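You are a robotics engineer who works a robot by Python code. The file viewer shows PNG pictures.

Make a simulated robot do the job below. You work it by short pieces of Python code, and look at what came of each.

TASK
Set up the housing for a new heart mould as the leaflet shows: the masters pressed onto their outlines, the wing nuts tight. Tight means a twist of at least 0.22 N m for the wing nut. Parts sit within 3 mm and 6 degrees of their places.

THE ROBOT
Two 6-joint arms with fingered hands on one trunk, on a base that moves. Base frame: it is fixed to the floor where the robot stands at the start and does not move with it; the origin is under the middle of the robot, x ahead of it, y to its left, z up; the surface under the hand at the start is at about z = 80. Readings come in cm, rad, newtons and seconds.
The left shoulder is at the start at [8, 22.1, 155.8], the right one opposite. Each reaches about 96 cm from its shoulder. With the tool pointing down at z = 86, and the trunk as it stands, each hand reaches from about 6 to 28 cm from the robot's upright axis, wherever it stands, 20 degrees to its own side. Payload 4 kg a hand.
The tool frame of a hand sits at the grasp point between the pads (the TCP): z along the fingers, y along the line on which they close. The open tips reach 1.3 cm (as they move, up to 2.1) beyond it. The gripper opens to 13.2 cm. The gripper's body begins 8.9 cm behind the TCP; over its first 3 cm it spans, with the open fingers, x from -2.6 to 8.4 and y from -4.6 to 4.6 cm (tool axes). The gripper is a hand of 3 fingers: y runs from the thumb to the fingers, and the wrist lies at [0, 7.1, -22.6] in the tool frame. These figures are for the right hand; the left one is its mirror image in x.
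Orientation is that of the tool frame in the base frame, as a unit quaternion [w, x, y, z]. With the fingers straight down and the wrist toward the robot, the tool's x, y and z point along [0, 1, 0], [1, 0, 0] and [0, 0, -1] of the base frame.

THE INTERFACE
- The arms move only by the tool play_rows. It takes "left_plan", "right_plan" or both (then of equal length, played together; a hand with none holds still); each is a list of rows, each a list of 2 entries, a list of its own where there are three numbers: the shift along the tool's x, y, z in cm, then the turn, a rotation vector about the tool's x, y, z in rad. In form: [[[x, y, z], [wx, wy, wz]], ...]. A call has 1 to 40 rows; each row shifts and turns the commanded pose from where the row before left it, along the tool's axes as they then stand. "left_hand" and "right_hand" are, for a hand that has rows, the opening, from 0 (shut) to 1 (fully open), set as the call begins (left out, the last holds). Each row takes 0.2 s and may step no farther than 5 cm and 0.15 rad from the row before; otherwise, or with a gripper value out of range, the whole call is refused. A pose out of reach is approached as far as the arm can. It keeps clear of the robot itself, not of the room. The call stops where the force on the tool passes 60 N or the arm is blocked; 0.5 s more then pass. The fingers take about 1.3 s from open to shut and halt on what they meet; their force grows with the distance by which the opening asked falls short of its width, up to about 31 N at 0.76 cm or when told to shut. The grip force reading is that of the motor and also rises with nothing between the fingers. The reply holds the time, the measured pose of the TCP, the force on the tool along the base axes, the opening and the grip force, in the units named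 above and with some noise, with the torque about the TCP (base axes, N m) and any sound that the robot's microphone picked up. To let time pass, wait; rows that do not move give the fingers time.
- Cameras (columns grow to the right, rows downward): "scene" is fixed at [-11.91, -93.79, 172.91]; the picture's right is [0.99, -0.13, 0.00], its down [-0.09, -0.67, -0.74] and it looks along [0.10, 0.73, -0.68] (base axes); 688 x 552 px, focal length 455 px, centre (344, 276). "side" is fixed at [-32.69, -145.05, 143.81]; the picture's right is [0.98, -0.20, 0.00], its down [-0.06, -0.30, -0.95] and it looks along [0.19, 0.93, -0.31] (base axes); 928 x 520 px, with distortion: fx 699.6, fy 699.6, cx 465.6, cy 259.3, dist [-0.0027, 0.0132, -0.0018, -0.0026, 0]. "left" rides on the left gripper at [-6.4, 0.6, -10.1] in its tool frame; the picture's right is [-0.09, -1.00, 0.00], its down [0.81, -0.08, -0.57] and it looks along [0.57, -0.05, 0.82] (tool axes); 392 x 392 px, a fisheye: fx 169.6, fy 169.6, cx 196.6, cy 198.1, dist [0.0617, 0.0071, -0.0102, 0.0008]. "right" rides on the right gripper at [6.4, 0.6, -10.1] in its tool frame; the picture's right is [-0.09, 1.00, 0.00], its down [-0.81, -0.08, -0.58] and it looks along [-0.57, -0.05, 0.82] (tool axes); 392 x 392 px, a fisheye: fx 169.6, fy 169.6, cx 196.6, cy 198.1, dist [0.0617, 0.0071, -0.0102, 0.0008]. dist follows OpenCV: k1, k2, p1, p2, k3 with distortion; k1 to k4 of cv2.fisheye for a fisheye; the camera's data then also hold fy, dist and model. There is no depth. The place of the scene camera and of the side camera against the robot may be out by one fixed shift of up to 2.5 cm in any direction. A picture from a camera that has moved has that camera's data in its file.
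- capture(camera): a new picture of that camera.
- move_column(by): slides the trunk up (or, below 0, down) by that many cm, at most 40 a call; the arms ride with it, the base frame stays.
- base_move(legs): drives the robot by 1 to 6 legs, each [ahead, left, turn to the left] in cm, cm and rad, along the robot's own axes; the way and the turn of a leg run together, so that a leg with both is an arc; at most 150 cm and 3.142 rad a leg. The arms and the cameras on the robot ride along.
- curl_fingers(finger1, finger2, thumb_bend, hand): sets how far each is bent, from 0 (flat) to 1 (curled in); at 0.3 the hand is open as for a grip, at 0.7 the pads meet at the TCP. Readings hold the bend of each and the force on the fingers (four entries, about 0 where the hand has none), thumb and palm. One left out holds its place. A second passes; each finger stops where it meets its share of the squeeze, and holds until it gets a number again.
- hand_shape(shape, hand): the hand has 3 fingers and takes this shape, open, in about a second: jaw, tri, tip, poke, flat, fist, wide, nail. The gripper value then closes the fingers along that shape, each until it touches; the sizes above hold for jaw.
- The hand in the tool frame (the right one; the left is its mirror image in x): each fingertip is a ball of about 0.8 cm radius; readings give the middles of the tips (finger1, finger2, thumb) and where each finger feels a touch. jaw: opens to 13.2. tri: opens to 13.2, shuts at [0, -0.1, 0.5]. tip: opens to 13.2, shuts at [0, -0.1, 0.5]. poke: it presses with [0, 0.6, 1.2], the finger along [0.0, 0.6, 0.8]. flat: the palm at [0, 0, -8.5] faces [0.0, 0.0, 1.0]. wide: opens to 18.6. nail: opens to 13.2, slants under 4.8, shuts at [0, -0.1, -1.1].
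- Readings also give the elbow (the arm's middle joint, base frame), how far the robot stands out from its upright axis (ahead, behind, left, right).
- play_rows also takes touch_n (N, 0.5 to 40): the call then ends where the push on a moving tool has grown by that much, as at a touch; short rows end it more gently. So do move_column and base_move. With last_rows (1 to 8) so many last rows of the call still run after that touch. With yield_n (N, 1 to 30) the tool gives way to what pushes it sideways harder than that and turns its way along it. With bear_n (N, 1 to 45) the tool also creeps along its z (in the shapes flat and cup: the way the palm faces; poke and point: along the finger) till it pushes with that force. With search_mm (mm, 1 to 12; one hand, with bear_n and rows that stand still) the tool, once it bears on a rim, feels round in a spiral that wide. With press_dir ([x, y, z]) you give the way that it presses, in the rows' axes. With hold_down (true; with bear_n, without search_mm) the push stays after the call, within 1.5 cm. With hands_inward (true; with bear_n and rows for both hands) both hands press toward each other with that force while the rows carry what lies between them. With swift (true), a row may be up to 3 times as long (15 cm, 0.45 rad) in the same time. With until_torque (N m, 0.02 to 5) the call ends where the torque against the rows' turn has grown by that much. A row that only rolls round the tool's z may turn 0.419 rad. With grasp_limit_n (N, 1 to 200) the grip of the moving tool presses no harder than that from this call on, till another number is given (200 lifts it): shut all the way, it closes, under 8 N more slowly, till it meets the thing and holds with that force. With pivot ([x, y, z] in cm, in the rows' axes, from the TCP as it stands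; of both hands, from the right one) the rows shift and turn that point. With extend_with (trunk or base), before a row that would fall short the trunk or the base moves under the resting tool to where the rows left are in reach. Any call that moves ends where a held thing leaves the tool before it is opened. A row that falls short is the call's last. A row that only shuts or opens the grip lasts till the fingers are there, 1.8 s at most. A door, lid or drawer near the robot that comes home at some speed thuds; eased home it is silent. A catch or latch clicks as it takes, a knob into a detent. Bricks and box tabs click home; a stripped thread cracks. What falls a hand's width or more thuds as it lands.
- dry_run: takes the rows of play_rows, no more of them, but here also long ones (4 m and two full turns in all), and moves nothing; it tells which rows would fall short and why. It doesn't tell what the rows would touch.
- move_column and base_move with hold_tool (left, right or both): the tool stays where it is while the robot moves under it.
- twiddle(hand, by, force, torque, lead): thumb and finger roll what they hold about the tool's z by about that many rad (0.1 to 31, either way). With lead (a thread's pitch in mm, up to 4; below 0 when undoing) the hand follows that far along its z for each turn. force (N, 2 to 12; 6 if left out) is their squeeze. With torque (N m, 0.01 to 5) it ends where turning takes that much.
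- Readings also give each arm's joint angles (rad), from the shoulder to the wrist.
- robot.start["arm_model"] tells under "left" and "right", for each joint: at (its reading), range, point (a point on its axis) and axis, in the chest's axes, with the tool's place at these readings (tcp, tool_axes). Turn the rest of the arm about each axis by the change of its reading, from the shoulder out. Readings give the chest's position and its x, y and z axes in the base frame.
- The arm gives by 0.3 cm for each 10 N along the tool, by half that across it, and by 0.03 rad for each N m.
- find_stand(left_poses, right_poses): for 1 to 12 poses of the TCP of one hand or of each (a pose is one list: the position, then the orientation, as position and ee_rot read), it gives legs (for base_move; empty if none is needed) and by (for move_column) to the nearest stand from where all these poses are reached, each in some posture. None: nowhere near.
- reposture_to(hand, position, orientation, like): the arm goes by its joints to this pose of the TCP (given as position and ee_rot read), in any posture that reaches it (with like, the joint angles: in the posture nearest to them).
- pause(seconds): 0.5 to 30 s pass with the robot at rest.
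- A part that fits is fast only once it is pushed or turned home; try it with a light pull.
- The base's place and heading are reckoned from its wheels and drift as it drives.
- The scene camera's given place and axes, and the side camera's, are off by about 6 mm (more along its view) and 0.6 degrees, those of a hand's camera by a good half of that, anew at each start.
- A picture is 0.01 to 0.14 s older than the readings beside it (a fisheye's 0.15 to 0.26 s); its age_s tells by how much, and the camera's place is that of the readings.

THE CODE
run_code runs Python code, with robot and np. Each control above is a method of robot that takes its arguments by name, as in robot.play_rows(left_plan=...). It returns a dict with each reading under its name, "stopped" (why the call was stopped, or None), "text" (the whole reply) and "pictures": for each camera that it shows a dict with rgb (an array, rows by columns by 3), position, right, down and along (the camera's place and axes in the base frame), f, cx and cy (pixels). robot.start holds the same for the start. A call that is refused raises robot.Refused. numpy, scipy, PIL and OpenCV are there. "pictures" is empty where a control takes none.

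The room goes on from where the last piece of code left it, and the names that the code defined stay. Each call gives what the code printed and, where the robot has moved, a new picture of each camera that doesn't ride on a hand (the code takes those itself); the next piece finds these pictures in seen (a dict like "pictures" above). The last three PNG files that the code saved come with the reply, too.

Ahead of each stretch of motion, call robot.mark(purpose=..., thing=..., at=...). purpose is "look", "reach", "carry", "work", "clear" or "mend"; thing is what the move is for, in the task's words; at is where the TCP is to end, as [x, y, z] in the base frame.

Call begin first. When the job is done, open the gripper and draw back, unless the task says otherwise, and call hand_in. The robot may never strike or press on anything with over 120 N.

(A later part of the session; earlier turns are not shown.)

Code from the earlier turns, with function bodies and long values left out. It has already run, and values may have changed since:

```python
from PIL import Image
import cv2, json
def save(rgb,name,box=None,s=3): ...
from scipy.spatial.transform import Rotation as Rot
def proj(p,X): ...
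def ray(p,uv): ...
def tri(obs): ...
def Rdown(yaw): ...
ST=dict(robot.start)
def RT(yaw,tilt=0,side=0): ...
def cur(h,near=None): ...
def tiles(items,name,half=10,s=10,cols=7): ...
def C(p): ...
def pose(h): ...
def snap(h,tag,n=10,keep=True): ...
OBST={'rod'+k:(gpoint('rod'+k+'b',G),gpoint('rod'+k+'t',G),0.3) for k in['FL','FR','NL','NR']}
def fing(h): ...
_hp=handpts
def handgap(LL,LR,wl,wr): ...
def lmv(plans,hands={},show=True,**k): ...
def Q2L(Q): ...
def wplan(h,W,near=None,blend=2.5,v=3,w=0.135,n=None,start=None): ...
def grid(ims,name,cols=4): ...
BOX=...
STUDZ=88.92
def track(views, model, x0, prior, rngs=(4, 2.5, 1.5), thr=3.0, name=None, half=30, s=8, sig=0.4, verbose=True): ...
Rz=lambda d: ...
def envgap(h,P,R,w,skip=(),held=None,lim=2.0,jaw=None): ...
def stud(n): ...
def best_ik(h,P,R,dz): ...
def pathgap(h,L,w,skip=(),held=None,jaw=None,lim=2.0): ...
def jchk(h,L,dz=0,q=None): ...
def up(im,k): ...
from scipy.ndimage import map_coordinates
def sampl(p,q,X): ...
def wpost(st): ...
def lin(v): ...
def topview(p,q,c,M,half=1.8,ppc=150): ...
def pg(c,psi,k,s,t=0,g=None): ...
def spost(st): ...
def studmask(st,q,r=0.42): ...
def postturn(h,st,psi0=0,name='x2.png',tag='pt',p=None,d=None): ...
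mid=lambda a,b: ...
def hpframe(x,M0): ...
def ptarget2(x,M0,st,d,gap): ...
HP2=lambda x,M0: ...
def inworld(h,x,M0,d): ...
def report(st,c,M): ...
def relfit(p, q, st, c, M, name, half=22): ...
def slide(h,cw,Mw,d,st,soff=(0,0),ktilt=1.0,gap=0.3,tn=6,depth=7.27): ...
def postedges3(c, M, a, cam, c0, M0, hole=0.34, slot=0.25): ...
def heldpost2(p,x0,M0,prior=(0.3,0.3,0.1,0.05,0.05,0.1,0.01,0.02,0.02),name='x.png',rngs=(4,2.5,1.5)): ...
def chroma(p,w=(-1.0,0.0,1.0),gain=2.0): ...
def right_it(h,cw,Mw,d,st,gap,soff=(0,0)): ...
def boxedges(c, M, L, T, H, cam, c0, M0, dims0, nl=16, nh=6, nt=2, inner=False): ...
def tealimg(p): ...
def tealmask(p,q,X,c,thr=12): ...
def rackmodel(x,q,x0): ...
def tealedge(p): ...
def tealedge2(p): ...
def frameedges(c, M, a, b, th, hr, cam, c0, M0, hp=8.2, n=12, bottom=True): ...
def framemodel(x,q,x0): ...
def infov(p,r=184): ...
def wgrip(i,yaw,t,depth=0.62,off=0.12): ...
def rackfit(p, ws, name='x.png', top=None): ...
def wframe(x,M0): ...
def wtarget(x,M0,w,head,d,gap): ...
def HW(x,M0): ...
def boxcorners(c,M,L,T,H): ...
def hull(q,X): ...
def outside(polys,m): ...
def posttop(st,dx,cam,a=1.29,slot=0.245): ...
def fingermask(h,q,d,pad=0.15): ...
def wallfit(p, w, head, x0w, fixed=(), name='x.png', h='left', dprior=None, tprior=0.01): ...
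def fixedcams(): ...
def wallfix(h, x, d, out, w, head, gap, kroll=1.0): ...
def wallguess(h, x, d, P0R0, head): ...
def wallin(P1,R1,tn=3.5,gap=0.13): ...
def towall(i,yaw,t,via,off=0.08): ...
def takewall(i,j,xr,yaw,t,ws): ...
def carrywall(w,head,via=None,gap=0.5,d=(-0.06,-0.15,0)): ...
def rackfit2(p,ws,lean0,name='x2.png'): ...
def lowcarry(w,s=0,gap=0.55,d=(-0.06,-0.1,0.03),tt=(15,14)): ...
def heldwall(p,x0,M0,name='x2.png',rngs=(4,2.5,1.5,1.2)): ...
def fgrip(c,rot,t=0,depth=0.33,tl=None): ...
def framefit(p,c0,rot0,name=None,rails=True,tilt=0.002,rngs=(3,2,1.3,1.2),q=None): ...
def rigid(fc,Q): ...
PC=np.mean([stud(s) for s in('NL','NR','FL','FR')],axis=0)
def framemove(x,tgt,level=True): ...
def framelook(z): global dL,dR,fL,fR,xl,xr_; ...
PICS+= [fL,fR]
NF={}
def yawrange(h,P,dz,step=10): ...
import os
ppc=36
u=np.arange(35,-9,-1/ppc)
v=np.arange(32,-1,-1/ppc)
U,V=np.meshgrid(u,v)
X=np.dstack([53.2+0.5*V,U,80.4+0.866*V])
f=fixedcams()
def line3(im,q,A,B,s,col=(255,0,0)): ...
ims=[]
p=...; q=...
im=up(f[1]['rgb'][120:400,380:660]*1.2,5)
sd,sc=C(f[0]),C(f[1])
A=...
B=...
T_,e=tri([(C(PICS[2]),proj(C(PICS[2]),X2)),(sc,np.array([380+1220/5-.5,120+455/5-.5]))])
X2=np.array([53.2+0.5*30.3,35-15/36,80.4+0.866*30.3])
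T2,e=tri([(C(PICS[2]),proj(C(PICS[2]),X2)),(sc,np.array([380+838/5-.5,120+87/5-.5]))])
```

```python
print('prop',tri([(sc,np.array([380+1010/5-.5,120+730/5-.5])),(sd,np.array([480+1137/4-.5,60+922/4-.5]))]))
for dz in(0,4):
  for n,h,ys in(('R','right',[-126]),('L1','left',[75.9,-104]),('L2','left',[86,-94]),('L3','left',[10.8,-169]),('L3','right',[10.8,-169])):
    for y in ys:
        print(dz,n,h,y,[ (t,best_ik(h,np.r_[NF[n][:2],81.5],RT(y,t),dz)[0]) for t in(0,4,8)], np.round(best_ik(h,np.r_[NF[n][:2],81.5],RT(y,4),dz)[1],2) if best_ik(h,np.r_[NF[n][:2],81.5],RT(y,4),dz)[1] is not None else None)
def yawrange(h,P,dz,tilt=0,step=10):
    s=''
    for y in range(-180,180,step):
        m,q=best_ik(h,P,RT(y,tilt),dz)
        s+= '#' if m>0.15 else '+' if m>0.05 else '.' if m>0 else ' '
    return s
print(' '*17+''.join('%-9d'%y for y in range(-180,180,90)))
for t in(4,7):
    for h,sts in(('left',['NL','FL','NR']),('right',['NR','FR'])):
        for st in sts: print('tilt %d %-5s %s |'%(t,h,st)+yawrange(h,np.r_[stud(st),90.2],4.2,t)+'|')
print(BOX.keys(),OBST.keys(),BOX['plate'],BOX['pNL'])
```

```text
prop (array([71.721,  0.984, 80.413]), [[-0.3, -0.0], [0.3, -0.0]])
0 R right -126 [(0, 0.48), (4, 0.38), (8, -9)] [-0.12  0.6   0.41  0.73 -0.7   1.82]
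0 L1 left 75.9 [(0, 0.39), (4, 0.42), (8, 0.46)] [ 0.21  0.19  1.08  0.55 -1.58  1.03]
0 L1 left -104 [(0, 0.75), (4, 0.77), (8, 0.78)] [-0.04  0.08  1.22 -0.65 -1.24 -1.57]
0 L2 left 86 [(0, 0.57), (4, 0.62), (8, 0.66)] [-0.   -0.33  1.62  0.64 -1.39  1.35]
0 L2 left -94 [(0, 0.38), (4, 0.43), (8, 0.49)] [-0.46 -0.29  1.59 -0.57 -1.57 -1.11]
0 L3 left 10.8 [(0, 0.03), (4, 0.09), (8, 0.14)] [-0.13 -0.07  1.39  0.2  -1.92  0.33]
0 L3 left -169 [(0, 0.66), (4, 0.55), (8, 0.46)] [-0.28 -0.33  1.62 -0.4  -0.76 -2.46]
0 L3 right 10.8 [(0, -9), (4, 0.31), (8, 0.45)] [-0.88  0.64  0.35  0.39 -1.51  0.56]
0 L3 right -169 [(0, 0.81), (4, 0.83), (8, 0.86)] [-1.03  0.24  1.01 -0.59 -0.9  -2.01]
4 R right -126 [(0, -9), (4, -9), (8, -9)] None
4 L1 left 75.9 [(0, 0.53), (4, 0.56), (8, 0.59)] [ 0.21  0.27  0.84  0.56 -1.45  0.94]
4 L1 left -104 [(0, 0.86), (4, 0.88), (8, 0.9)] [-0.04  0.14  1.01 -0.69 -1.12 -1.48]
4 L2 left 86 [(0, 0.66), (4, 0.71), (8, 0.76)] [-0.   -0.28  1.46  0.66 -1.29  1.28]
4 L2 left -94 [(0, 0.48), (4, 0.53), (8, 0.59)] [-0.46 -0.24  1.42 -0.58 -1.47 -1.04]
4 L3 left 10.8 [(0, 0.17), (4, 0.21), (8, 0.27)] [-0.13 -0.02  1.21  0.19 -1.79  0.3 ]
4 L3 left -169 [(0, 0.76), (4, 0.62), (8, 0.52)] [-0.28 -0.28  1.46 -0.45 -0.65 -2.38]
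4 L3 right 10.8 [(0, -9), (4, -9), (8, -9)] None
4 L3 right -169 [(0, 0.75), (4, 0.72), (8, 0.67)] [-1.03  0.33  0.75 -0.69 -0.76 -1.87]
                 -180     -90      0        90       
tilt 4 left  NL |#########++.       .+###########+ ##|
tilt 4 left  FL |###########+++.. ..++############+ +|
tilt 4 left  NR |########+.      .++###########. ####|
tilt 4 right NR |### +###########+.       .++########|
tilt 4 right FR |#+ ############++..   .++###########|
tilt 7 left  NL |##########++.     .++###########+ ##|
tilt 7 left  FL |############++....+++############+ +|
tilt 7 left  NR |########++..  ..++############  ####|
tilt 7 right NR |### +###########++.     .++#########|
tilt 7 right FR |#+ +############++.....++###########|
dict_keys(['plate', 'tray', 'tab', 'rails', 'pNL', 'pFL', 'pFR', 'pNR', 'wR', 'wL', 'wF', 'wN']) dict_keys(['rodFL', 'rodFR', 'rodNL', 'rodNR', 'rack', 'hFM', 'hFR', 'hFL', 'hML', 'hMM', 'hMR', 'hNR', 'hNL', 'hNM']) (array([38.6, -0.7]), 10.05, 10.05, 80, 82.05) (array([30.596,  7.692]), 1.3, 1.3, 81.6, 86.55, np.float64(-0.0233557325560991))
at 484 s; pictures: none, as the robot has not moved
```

```python
print(BOX['wL'],BOX['rails'],BOX['tab'])
OBST.pop('rack',None)
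for k in list(OBST):
    if k.startswith('h'): OBST.pop(k)
BOX['rack']=(np.array([34.75,26.7]),6.3,6.0,80,82.2)
for nm,o,hx,hy in(('fL',[0,8.2],9.6,1.4),('fR',[0,-8.2],9.6,1.4),('fF',[8.2,0],1.4,9.6),('fN',[-8.2,0],1.4,9.6)):
    BOX[nm]=(PC+Rz(-1.34)[:2,:2]@o,hx,hy,86.55,87.35,np.radians(-1.34))
def leafd(X):
    d=X-[53.9,0,80.4]; dn=np.abs(d@[-0.869,0,0.494]+0.2)-0.25; dy=np.maximum(-7.35-X[:,1],X[:,1]-34.6); dv=d@[0.494,0,0.869]-30.3
    q=np.c_[dn,dy,dv]; return np.linalg.norm(np.maximum(q,0),axis=1)+np.minimum(q.max(1),0)
def handpts(w,h='right',held=None):
    H=_hp(w,h)[:-4]; m=1 if h=='right' else -1
    ex=[[0,y,-11.2,2.9] for y in(-1.8,0,1.8)]+[[m*6.6,0.6,-11,2.2],[-m*3.6,1,-13.5,2.0],[0,2.5,-16,4.3],[0,7.1,-22.6,6]]
    return np.vstack([H,ex]+([held] if held is not None else []))
def nutgrasp(c,yaw,tilt,z):
    R=RT(yaw,tilt); y=np.array([np.cos(np.radians(yaw)),np.sin(np.radians(yaw)),0])
    # the middle between the tips (tool [0,0,0.45]) lies 0.27 to the thumb's side of the nut's axis
    mid=np.r_[c[:2],0]-0.27*y; P=mid-R@[0,0,0.45]; P[2]=z; return P,R
GL=nutgrasp(NF['L1'],75.9,6,81.5); GR=nutgrasp(NF['R'],-126,3,81.45)
cl,cr=cur('left'),cur('right')
QL=wplan('left',[np.r_[cl[:2],92,cl[3:]],np.r_[GL[0][:2]+[-1,-2],91,75.9,6,0],np.r_[GL[0][:2],84.3,75.9,6,0]],v=3,n=18)
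hv=GR[0]+[-2.0,-2.75,3.2]
QR=wplan('right',[np.r_[cr[:2],92,cr[3:]],np.r_[52,-19.5,92,-110,3,0],np.r_[hv,-126,3,0]],v=3,n=18)
LL,LR=Q2L(QL),Q2L(QR)
jchk('left',LL); jchk('right',LR+[GR])
print(pathgap('left',LL[2:],4),pathgap('right',LR[2:],4),handgap(LL,LR,4,4).min())
for t in np.linspace(0,1,5): print(t,envgap('right',hv*(1-t)+GR[0]*t,GR[1],2.4))
print(envgap('left',*GL,2.4))
print(np.round(QL,1)); print(np.round(QR,1))
```

```text
(array([38.792,  7.501]), 7.4, 0.2, 81.6, 86.55, np.float64(-0.0233557325560991)) (array([ 56. , -26.7]), 10, 5, 80, 81.4) (array([ 38.3, -12.2]), 1.1, 1.4, 80, 80.9)
left n 18 bad [] margins [1.627 0.985 0.79  2.186 0.215 1.253] end [ 0.191  0.145  1.232  0.533 -1.647  1.102] dq 0.07
right n 19 bad [] margins [1.624 0.968 0.365 2.097 0.531 1.025] end [-0.115  0.608  0.4    0.765 -0.694  1.791] dq 0.49
{} {} 2.6359542012834343
0.0 {}
0.25 {'leaflet': 1.3}
0.5 {'table': 1.5, 'leaflet': 0.7}
0.75 {'table': 0.7, 'leaflet': 0.4}
1.0 {'table': -0.1, 'leaflet': 0.4}
{'table': -0.2}
[[38.6  7.9 88.1 88.5  1.   0.2]
 [38.6  7.9 89.6 88.5  1.   0.2]
 [38.8  8.2 91.2 88.2  1.1  0.2]
 [39.5  9.5 91.9 87.1  1.6  0.1]
 [40.3 11.  91.8 86.   2.   0.1]
 [41.2 12.4 91.7 84.8  2.5  0.1]
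 [42.  13.9 91.6 83.6  3.   0.1]
 [42.8 15.4 91.5 82.4  3.4  0.1]
 [43.6 16.9 91.4 81.2  3.9  0.1]
 [44.4 18.3 91.3 80.1  4.4  0.1]
 [45.2 19.8 91.2 78.9  4.8  0. ]
 [46.  21.3 91.1 77.7  5.3  0. ]
 [46.8 22.7 90.8 76.6  5.7  0. ]
 [47.4 23.8 89.7 76.   6.   0. ]
 [47.7 24.4 88.1 75.9  6.   0. ]
 [47.9 24.8 86.5 75.9  6.   0. ]
 [48.1 25.3 85.1 75.9  6.   0. ]
 [48.2 25.5 84.3 75.9  6.   0. ]]
[[  38.3   -8.8   88.4  -91.4    3.2   -0.2]
 [  38.3   -8.9   90.2  -91.4    3.2   -0.2]
 [  39.1   -9.5   91.8  -92.5    3.2   -0.2]
 [  40.6  -10.7   92.   -94.6    3.1   -0.2]
 [  42.2  -11.9   92.   -96.7    3.1   -0.2]
 [  43.8  -13.1   92.   -98.8    3.1   -0.1]
 [  45.3  -14.3   92.  -100.9    3.1   -0.1]
 [  46.9  -15.5   92.  -103.     3.1   -0.1]
 [  48.4  -16.7   92.  -105.1    3.    -0.1]
 [  50.   -17.9   92.  -107.2    3.    -0. ]
 [  51.6  -18.9   91.8 -109.6    3.    -0. ]
 [  53.3  -18.7   90.9 -112.4    3.    -0. ]
 [  54.7  -17.9   89.7 -115.     3.     0. ]
 [  56.1  -17.    88.6 -117.5    3.     0. ]
 [  57.4  -16.2   87.4 -120.     3.     0. ]
 [  58.8  -15.4   86.3 -122.5    3.     0. ]
 [  60.   -14.6   85.2 -124.7    3.     0. ]
 [  60.7  -14.2   84.6 -126.     3.     0. ]]
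at 484 s; pictures: none, as the robot has not moved
```

```python
def clear_then(h,L,k): return [pose(h)]*2+L[:k]
robot.mark(purpose='clear',thing='frame',at=[38.8,8.2,91.2])
r=lmv({'left':[pose('left')]*2+LL[:2],'right':[pose('right')]*2+LR[:2]},{'left':4.2/13.2,'right':4.2/13.2})
print(ST['left_finger forces'],ST['right_finger forces'])
if r['stopped'] is None and max(np.abs(r['left_contact_force']).max(),np.abs(r['right_contact_force']).max())<2.5:
    robot.mark(purpose='reach',thing='wing nut',at=[float(v) for v in LL[-1][0]])
    r=lmv({'left':LL[2:]+LL[-1:]*2,'right':LR[2:]+LR[-1:]*2},{'left':2.4/13.2,'right':2.4/13.2})
    pl=snap('left','hovL1'); pr=snap('right','hovNutR')
    Image.fromarray(np.hstack([up(pl['rgb'],2),up(pr['rgb'],2)])).save('a.png')
```

```text
t=486.1 stopped=None
 left [38.591  7.8   89.559 88.463  1.061  0.132] F=[-0.1 -0.3 -0.8] T=[0.02 0.   0.01] w=4.06 gf=0.1
 right [ 38.384  -8.897  90.277 -91.374   3.155  -0.186] F=[0.4 0.2 0. ] T=[0.01 0.   0.01] w=4.20 gf=0.0
[0.1, 0.0, 0.1, 0.0, 0.0, 0.1] [0.0, 0.0, 0.0, 0.1, 0.0, 0.1]
t=490.1 stopped=None
 left [48.264 25.442 84.322 75.827  6.068 -0.117] F=[1.  0.1 0.2] T=[-0.01  0.01  0.02] w=2.33 gf=0.1
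 right [  60.75   -14.082   84.609 -125.859    2.97     0.201] F=[-0.4 -1.4  0.1] T=[-0.02 -0.03 -0.01] w=2.26 gf=0.0
at 490 s; pictures: scene, side, a.png
```

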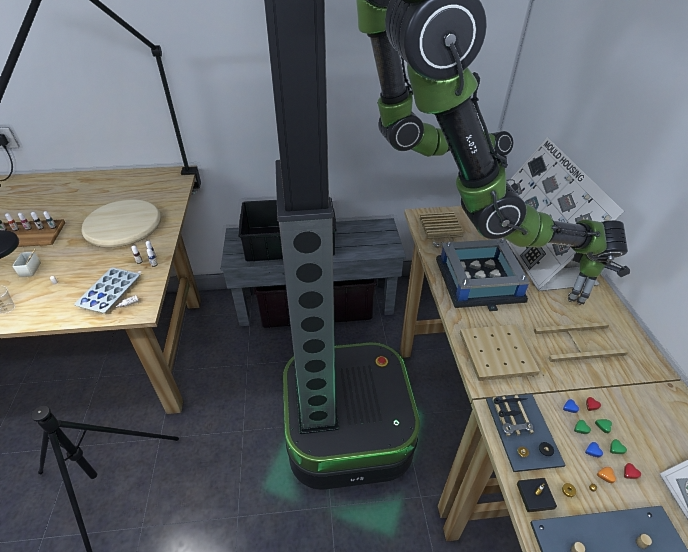

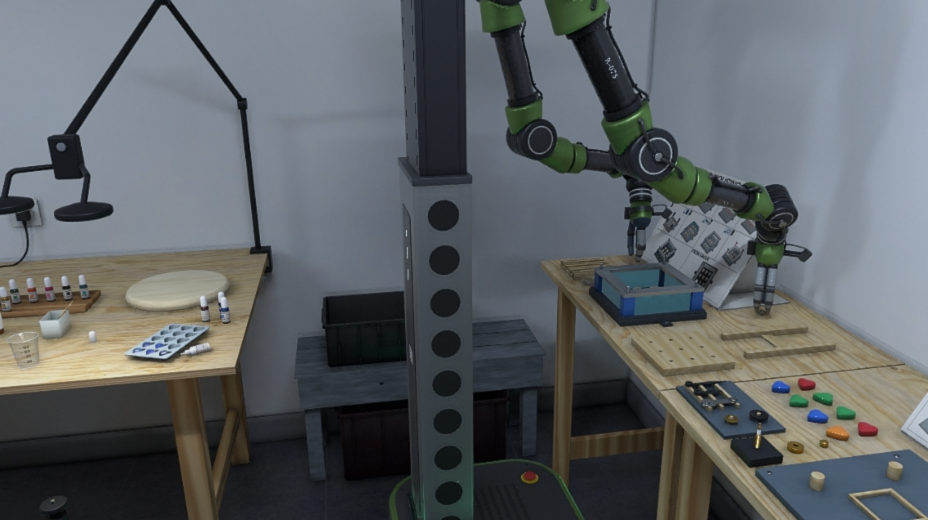

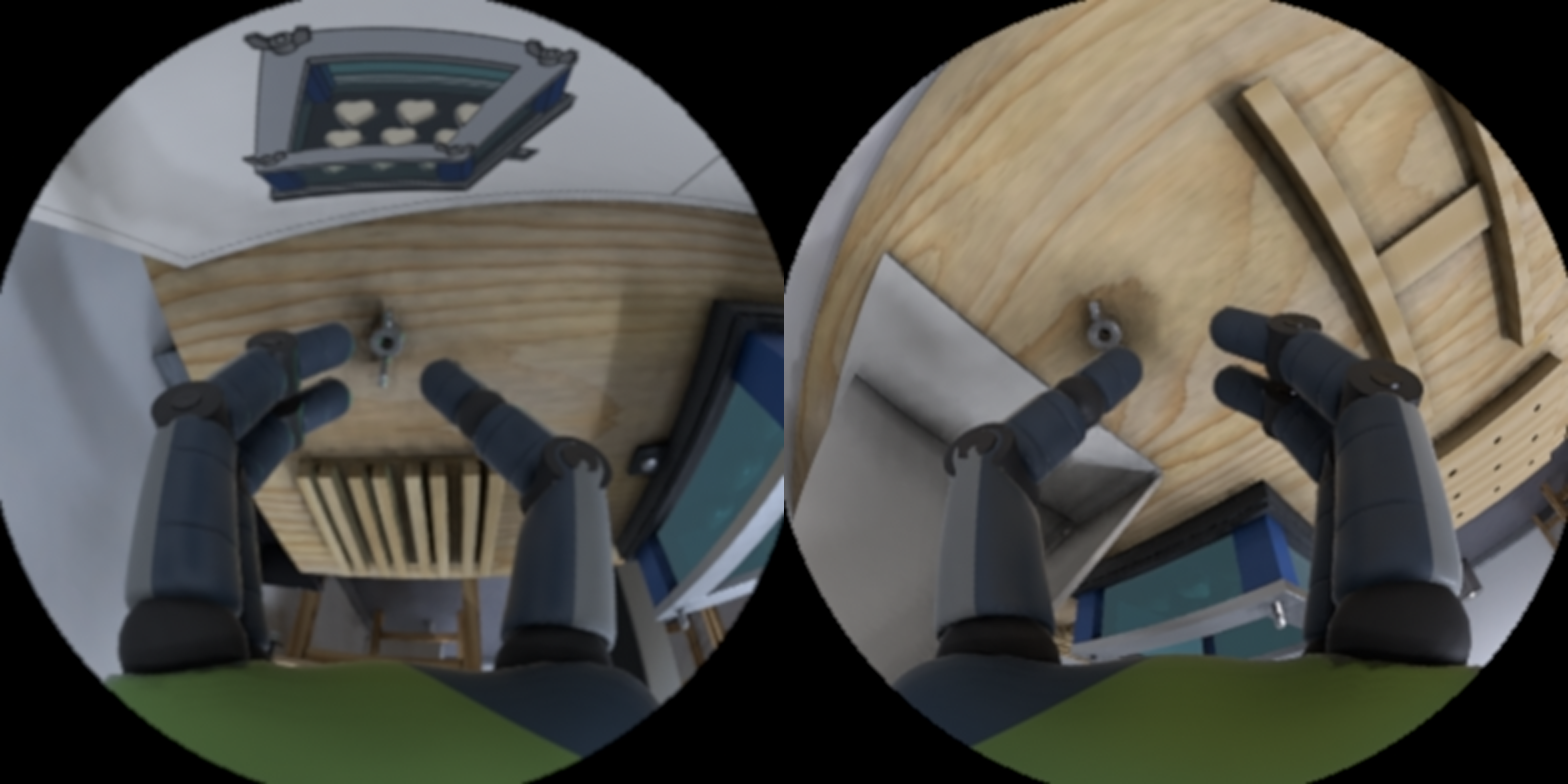

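```python
HUBH=0.72; WH=0.80
def nutpts(x,ro=0.70,ri=0.285,wings=True,n=20):
    # x: hub top centre (3), wing heading (deg), lean about base x and y (rad)
    M=Rot.from_rotvec([x[4],x[5],0]).as_matrix()@Rz(x[3]); a=(np.arange(n)+.5)/n*2*np.pi; X=[];T=[]
    for r in(ro,ri):
        for t in a:
            if r==ro and abs(np.sin(t))<0.4: continue
            X.append([r*np.cos(t),r*np.sin(t),0]); T.append([-np.sin(t),np.cos(t),0])
    if wings:
        for sg in(1,-1):
            for u in(1.2,1.35,1.5,1.65):
                for v in(0.16,-0.16): X.append([sg*u,v,WH]); T.append([1,0,0])
    return np.array(X)@M.T+x[:3],np.array(T,float)@M.T
def holepx(p,uv0,rad=4):
    g=np.asarray(p['rgb'],float).mean(2); G=cv2.GaussianBlur(g,(0,0),1.6)-0.7*cv2.GaussianBlur(g,(0,0),4.0); u=np.arange(-rad,rad+.01,0.1); U,V=np.meshgrid(uv0[0]+u,uv0[1]+u)
    I=map_coordinates(G,[V,U],order=3); k=np.unravel_index(I.argmin(),I.shape); return np.array([U[k],V[k]])
def onz(q,uv,z): d=ray(q,uv); return q['position']+d*(z-q['position'][2])/d[2]
def nutfit(p,c0,a0,name=None,q=None,zs=0.01,ts=0.001,mask=None,rad=4):
    q=C(p) if q is None else q; c=onz(q,holepx(p,proj(q,c0),rad),c0[2])
    x=track([(p,q,mask)],lambda x,q,x0:nutpts(x),np.r_[c,a0,0,0],[0.15,0.15,zs,8,ts,ts],rngs=(1.5,1.2,1.0),thr=2.0,verbose=False)
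    print('hole',c,'fit',x)
    if name: tiles([(p,proj(q,x[:3]),'',proj(q,nutpts(x)[0]))],name,half=32,s=10,cols=1)
    return x
xl=nutfit(pl,np.r_[NF['L1'][:2],80.9],165.9,'l.png'); xr=nutfit(pr,np.r_[NF['R'][:2],80.9],144,'r.png')
Image.fromarray(np.hstack([np.array(Image.open('l.png')),np.array(Image.open('r.png'))])).save('a.png'); os.remove('l.png'); os.remove('r.png')
```

```text
hole [48.309 25.783 80.9  ] fit [ 48.294  25.825  80.9   165.261  -0.      0.   ]
hole [ 62.547 -11.738  80.9  ] fit [ 62.538 -11.691  80.901 144.454   0.     -0.   ]
at 490 s; pictures: a.png
```

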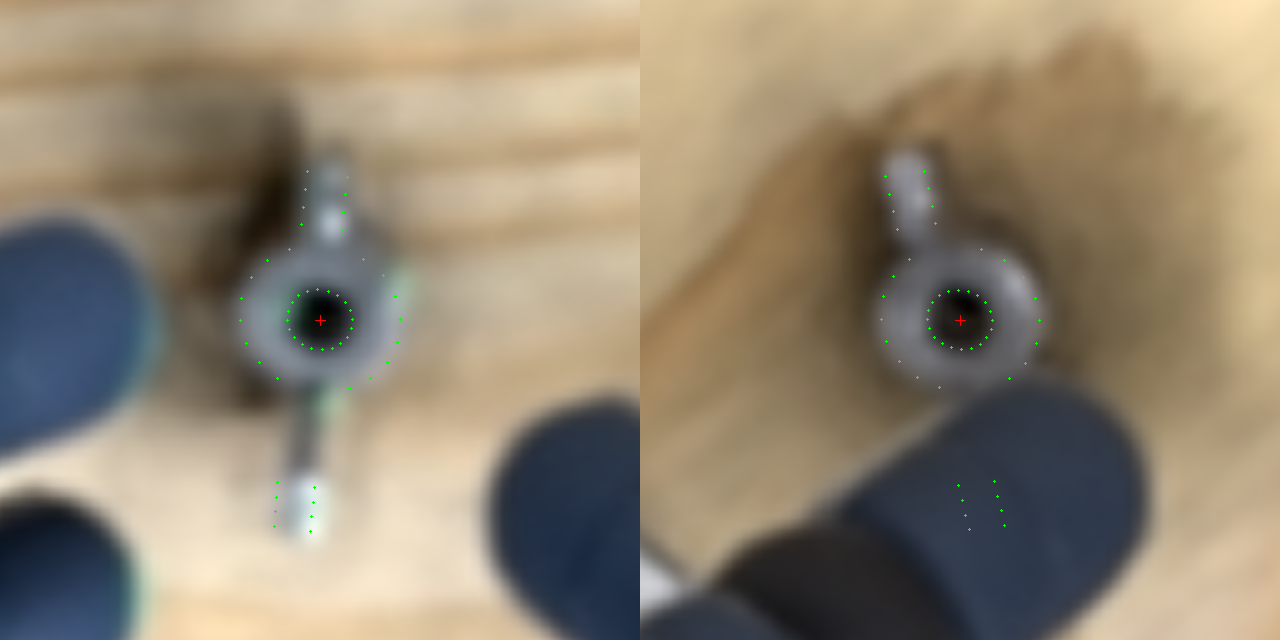

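```python
GL=nutgrasp(xl,75.3,6,81.52); P0=pose('left')[0]
robot.mark(purpose='reach',thing='wing nut',at=[float(v) for v in GL[0]])
L=[(np.r_[GL[0][:2],z],GL[1]) for z in(83.6,82.8,82.2,81.85,81.7,81.6,81.52,81.52)]
r=lmv({'left':L},touch_n=2.5); fing('left')
pl=snap('left','atL1'); xl2=nutfit(pl,xl[:3],xl[3],'a.png'); P,R=pose('left'); print(R.T@(xl2[:3]-P))
```

```text
t=493.0 stopped=stopped in row 8 (left hand): the force on the tool changed by as much as was asked; the commanded pose now lies on the row's line, as far along as the tool got
 left [48.249 25.626 81.746 75.19   6.101 -0.109] F=[ 0.2 -0.3  1.9] T=[-0.06  0.    0.02] w=2.33 gf=0.1
 ff [0.0, 0.0, 0.0, 0.0, 1.6, 0.0] tips [[-1.16, 2.03, 0.58], [1.2, 2.01, 0.64], [0.02, -2.09, 0.43]] ['left_touch: [-, -, [0.12, -2.31, 1.57]]'] []
hole [48.328 25.752 80.9  ] fit [ 48.322  25.77   80.902 166.581  -0.      0.   ]
[-0.033  0.067  0.857]
at 493 s; pictures: scene, side, a.png
```

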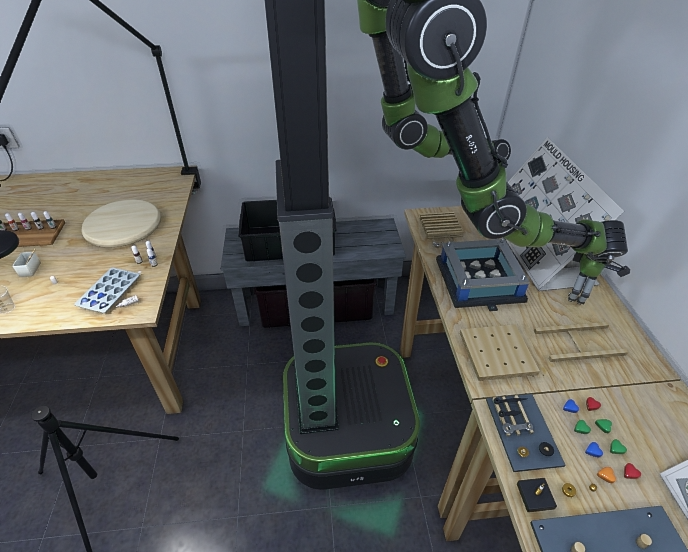

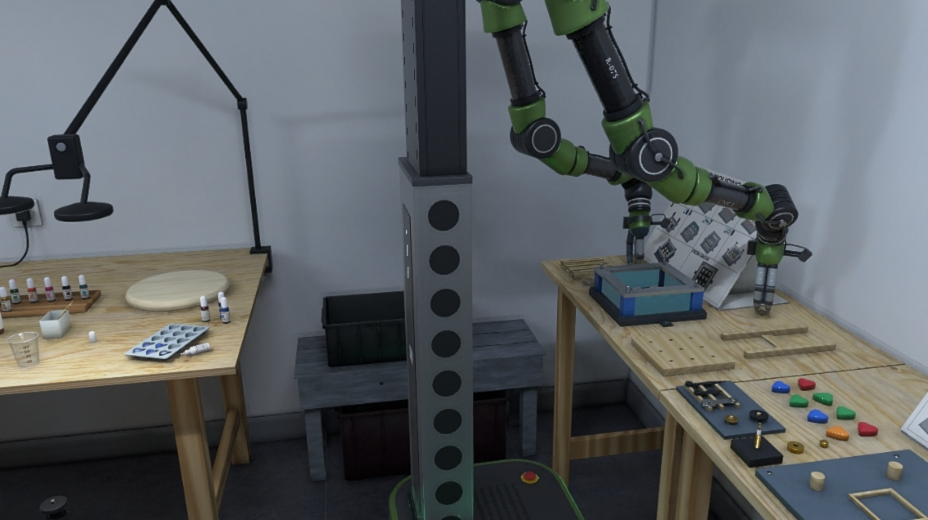

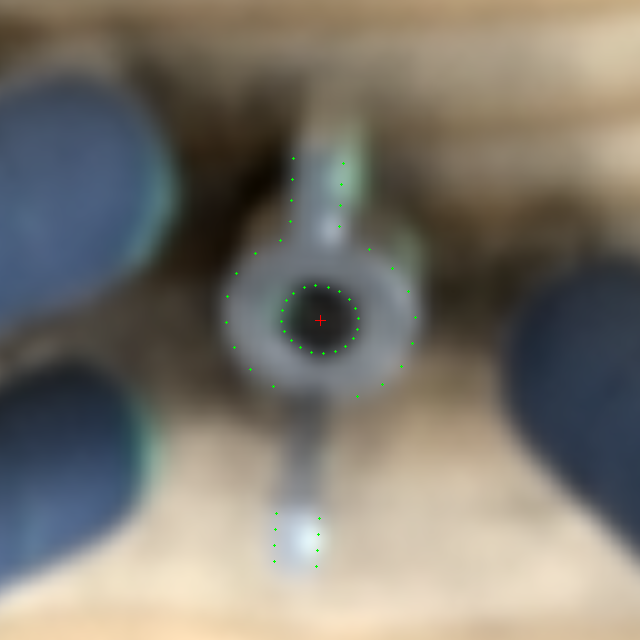

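```python
P,R=pose('left'); L=[(P+[0,0,-0.05],R),(P+[0,0,-0.1],R)]+[(P+[0,0,-0.1],R)]*4
r=lmv({'left':L},{'left':0},grasp_limit_n=8); fing('left')
pl=snap('left','gripL1'); xl3=nutfit(pl,xl2[:3],xl2[3],'a.png',ts=0.1); P,R=pose('left'); print(R.T@(xl3[:3]-P))
```

```text
t=495.1 stopped=None
 left [48.203 25.55  81.616 75.212  6.101 -0.097] F=[-0.8 -0.9  2. ] T=[-0.01  0.01  0.02] w=0.39 gf=5.9
 ff [2.7, 2.3, 0.0, 0.0, 5.7, 0.1] tips [[-1.25, 1.14, 0.51], [1.23, 0.88, 0.54], [0.03, -1.18, 0.41]] ['left_touch: [[-1.24, 0.56, 0.52], [1.04, 0.29, 0.5], [-0.17, -0.49, 0.69]]'] []
hole [48.567 25.725 80.902] fit [ 48.66   25.622  80.901 170.18   -0.026   0.043]
[-0.422  0.11   0.731]
at 495 s; pictures: scene, side, a.png
```

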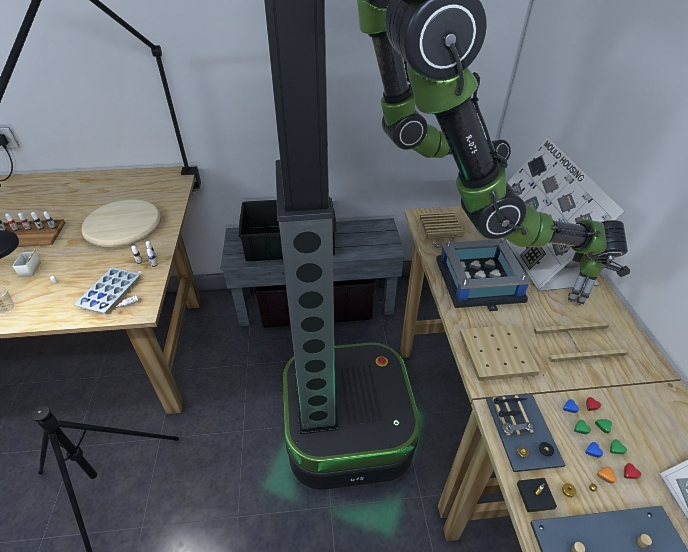

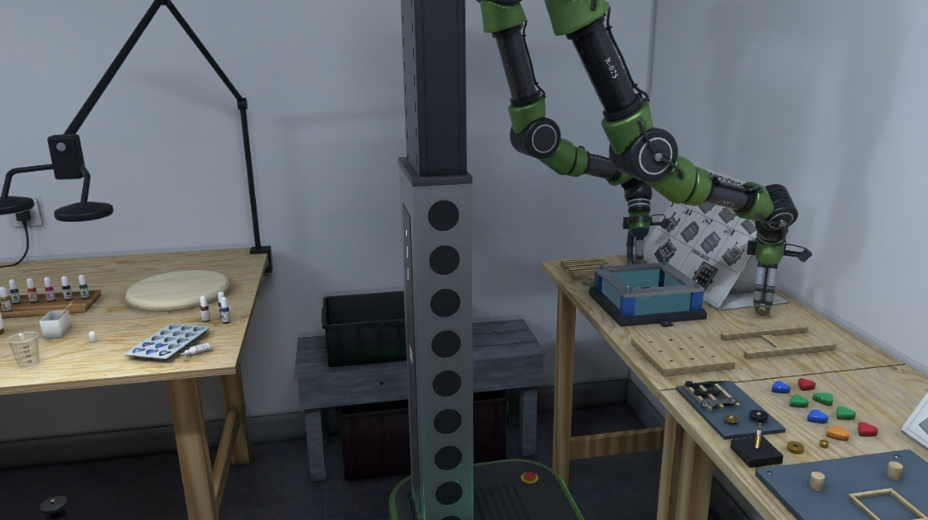

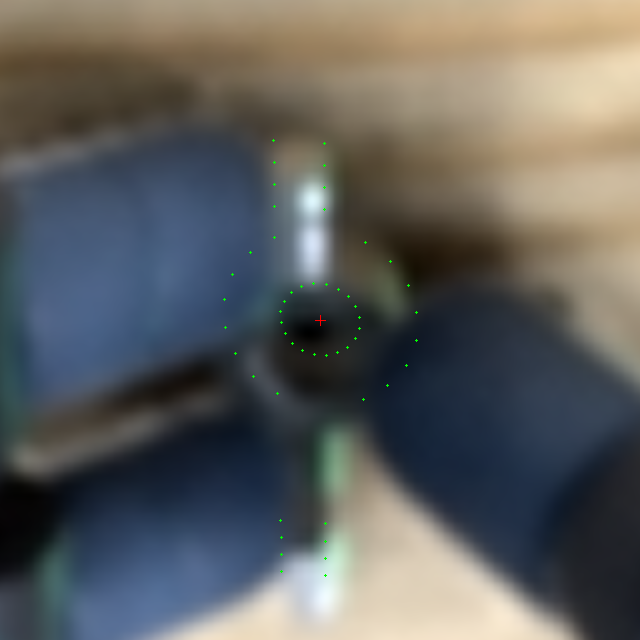

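```python
pa,pb=PICS[-2],PICS[-1]; u0=proj(C(pa),xl2[:3]); print(u0,proj(C(pb),xl2[:3]))
def crop(p,uv,half=40,s=10,gam=0.7):
    g=(np.arange(2*half*s)+.5)/s-half; U,V=np.meshgrid(uv[0]+g,uv[1]+g)
    im=np.clip(cv2.remap(np.asarray(p['rgb'],np.float32),U.astype(np.float32),V.astype(np.float32),cv2.INTER_CUBIC),0,255)
    return (255*(im/255)**gam).astype(np.uint8)
def dots(im,pts,uv,half=40,s=10,col=(0,255,0)):
    for pt in np.atleast_2d(pts): cv2.circle(im,tuple(int(round(z)) for z in (np.array(pt)-uv+half)*s-.5),1,col,-1)
    return im
A=crop(pa,u0); B=crop(pb,u0); B2=dots(B.copy(),proj(C(pb),nutpts(xl2)[0]),u0)
Image.fromarray(np.hstack([A,B2])).save('a.png')
```

```text
[191.866 185.482] [190.497 185.939]
at 495 s; pictures: a.png
```

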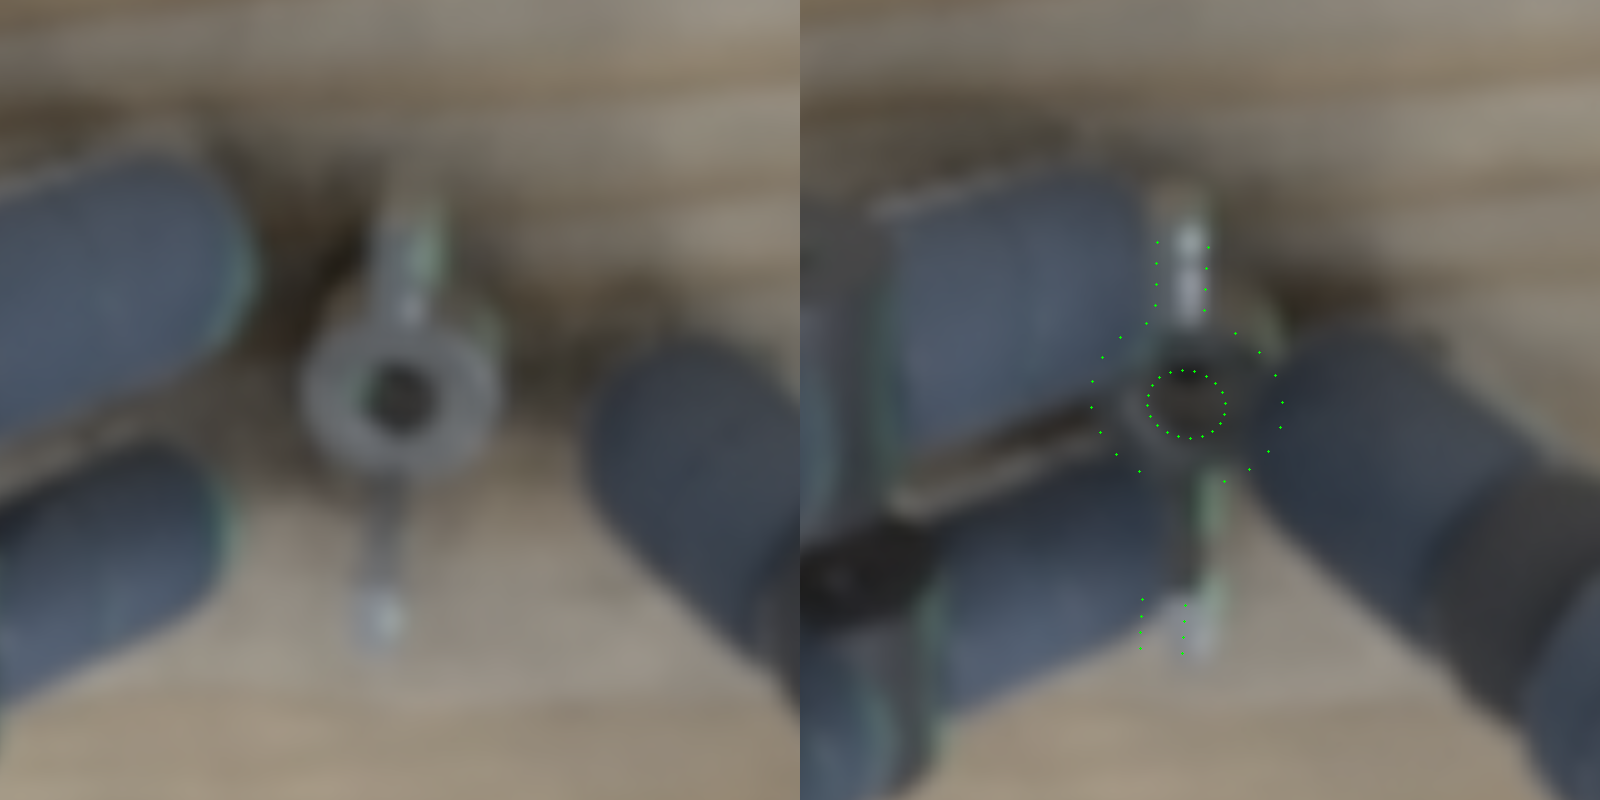

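```python
P,R=pose('left'); RG=R.copy()
NT={'left':np.array([-0.03,0.13,0.76])}   # hub top centre in the tool frame
UPT={'left':R.T@[0,0,1.]}                 # the nut's axis (up) in the tool frame
def overstud(h,st,yaw,tilt,gap,off=(0,0),side=0,c=None):
    R=RT(yaw,tilt,side); b=NT[h]-HUBH*UPT[h]; c=stud(st) if c is None else c
    return np.r_[c[:2],STUDZ+gap]-R@b+Rdown(yaw)@[off[0],off[1],0],R
Y0=146
H=overstud('left','FL',Y0,6,1.2,(0,0.7))
c=cur('left'); Q=wplan('left',[np.r_[c[:2],84,c[3:]],np.r_[47.8,21,92.5,100,6,0],np.r_[H[0][:2]+[0,2],92.8,140,6,0],np.r_[H[0],Y0,6,0]],start=np.r_[c[:2],c[2]+1.6,c[3:]],v=3)
L=[(P+[0,0,0.8],R),(P+[0,0,1.6],R)]+Q2L(Q)
jchk('left',L); print(pathgap('left',L[2:],0.5,held=[[0,0,0.6,1.0],[1.3,0,0.4,0.8],[-1.3,0,0.4,0.8]]))
jchk('left',[overstud('left','FL',y,6,0) for y in range(Y0,0,-10)],q=best_ik('left',*H,0)[1])
robot.mark(purpose='carry',thing='wing nut',at=[float(v) for v in overstud('left','FL',Y0,6,0)[0]])
r=lmv({'left':L+L[-1:]*2}); fing('left')
pl=snap('left','hovStFL',n=25); Image.fromarray(np.hstack([up(pl['rgb'],2),crop(pl,u0,39.2)])).save('a.png')
```

```text
left n 13 bad [] margins [1.536 1.095 0.845 2.27  0.361 0.161] end [-0.332 -0.044  1.673  0.168 -1.06   2.841] dq 0.2
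{'rodFL': 0.8}
left n 15 bad [13, 14] margins [ 1.531  1.128  0.949  2.268 -0.075  0.162] end [-0.318  0.208  1.335  0.268 -2.082  0.489] dq 0.22
t=496.2 stopped=stopped in row 4 (left hand): the held thing left the tool; the commanded pose is now the measured one
 left [48.206 25.518 83.06  75.025  6.03  -0.02 ] F=[-0.5 -1.1  0.3] T=[ 0.01  0.05 -0.02] w=0.00 gf=6.2
 ff [0.0, 0.1, 0.1, 0.0, 0.0, 0.0] tips [[-1.23, 0.54, 0.52], [1.21, 0.51, 0.44], [0.03, -0.58, 0.42]] [] []
at 496 s; pictures: scene, side, a.png
```

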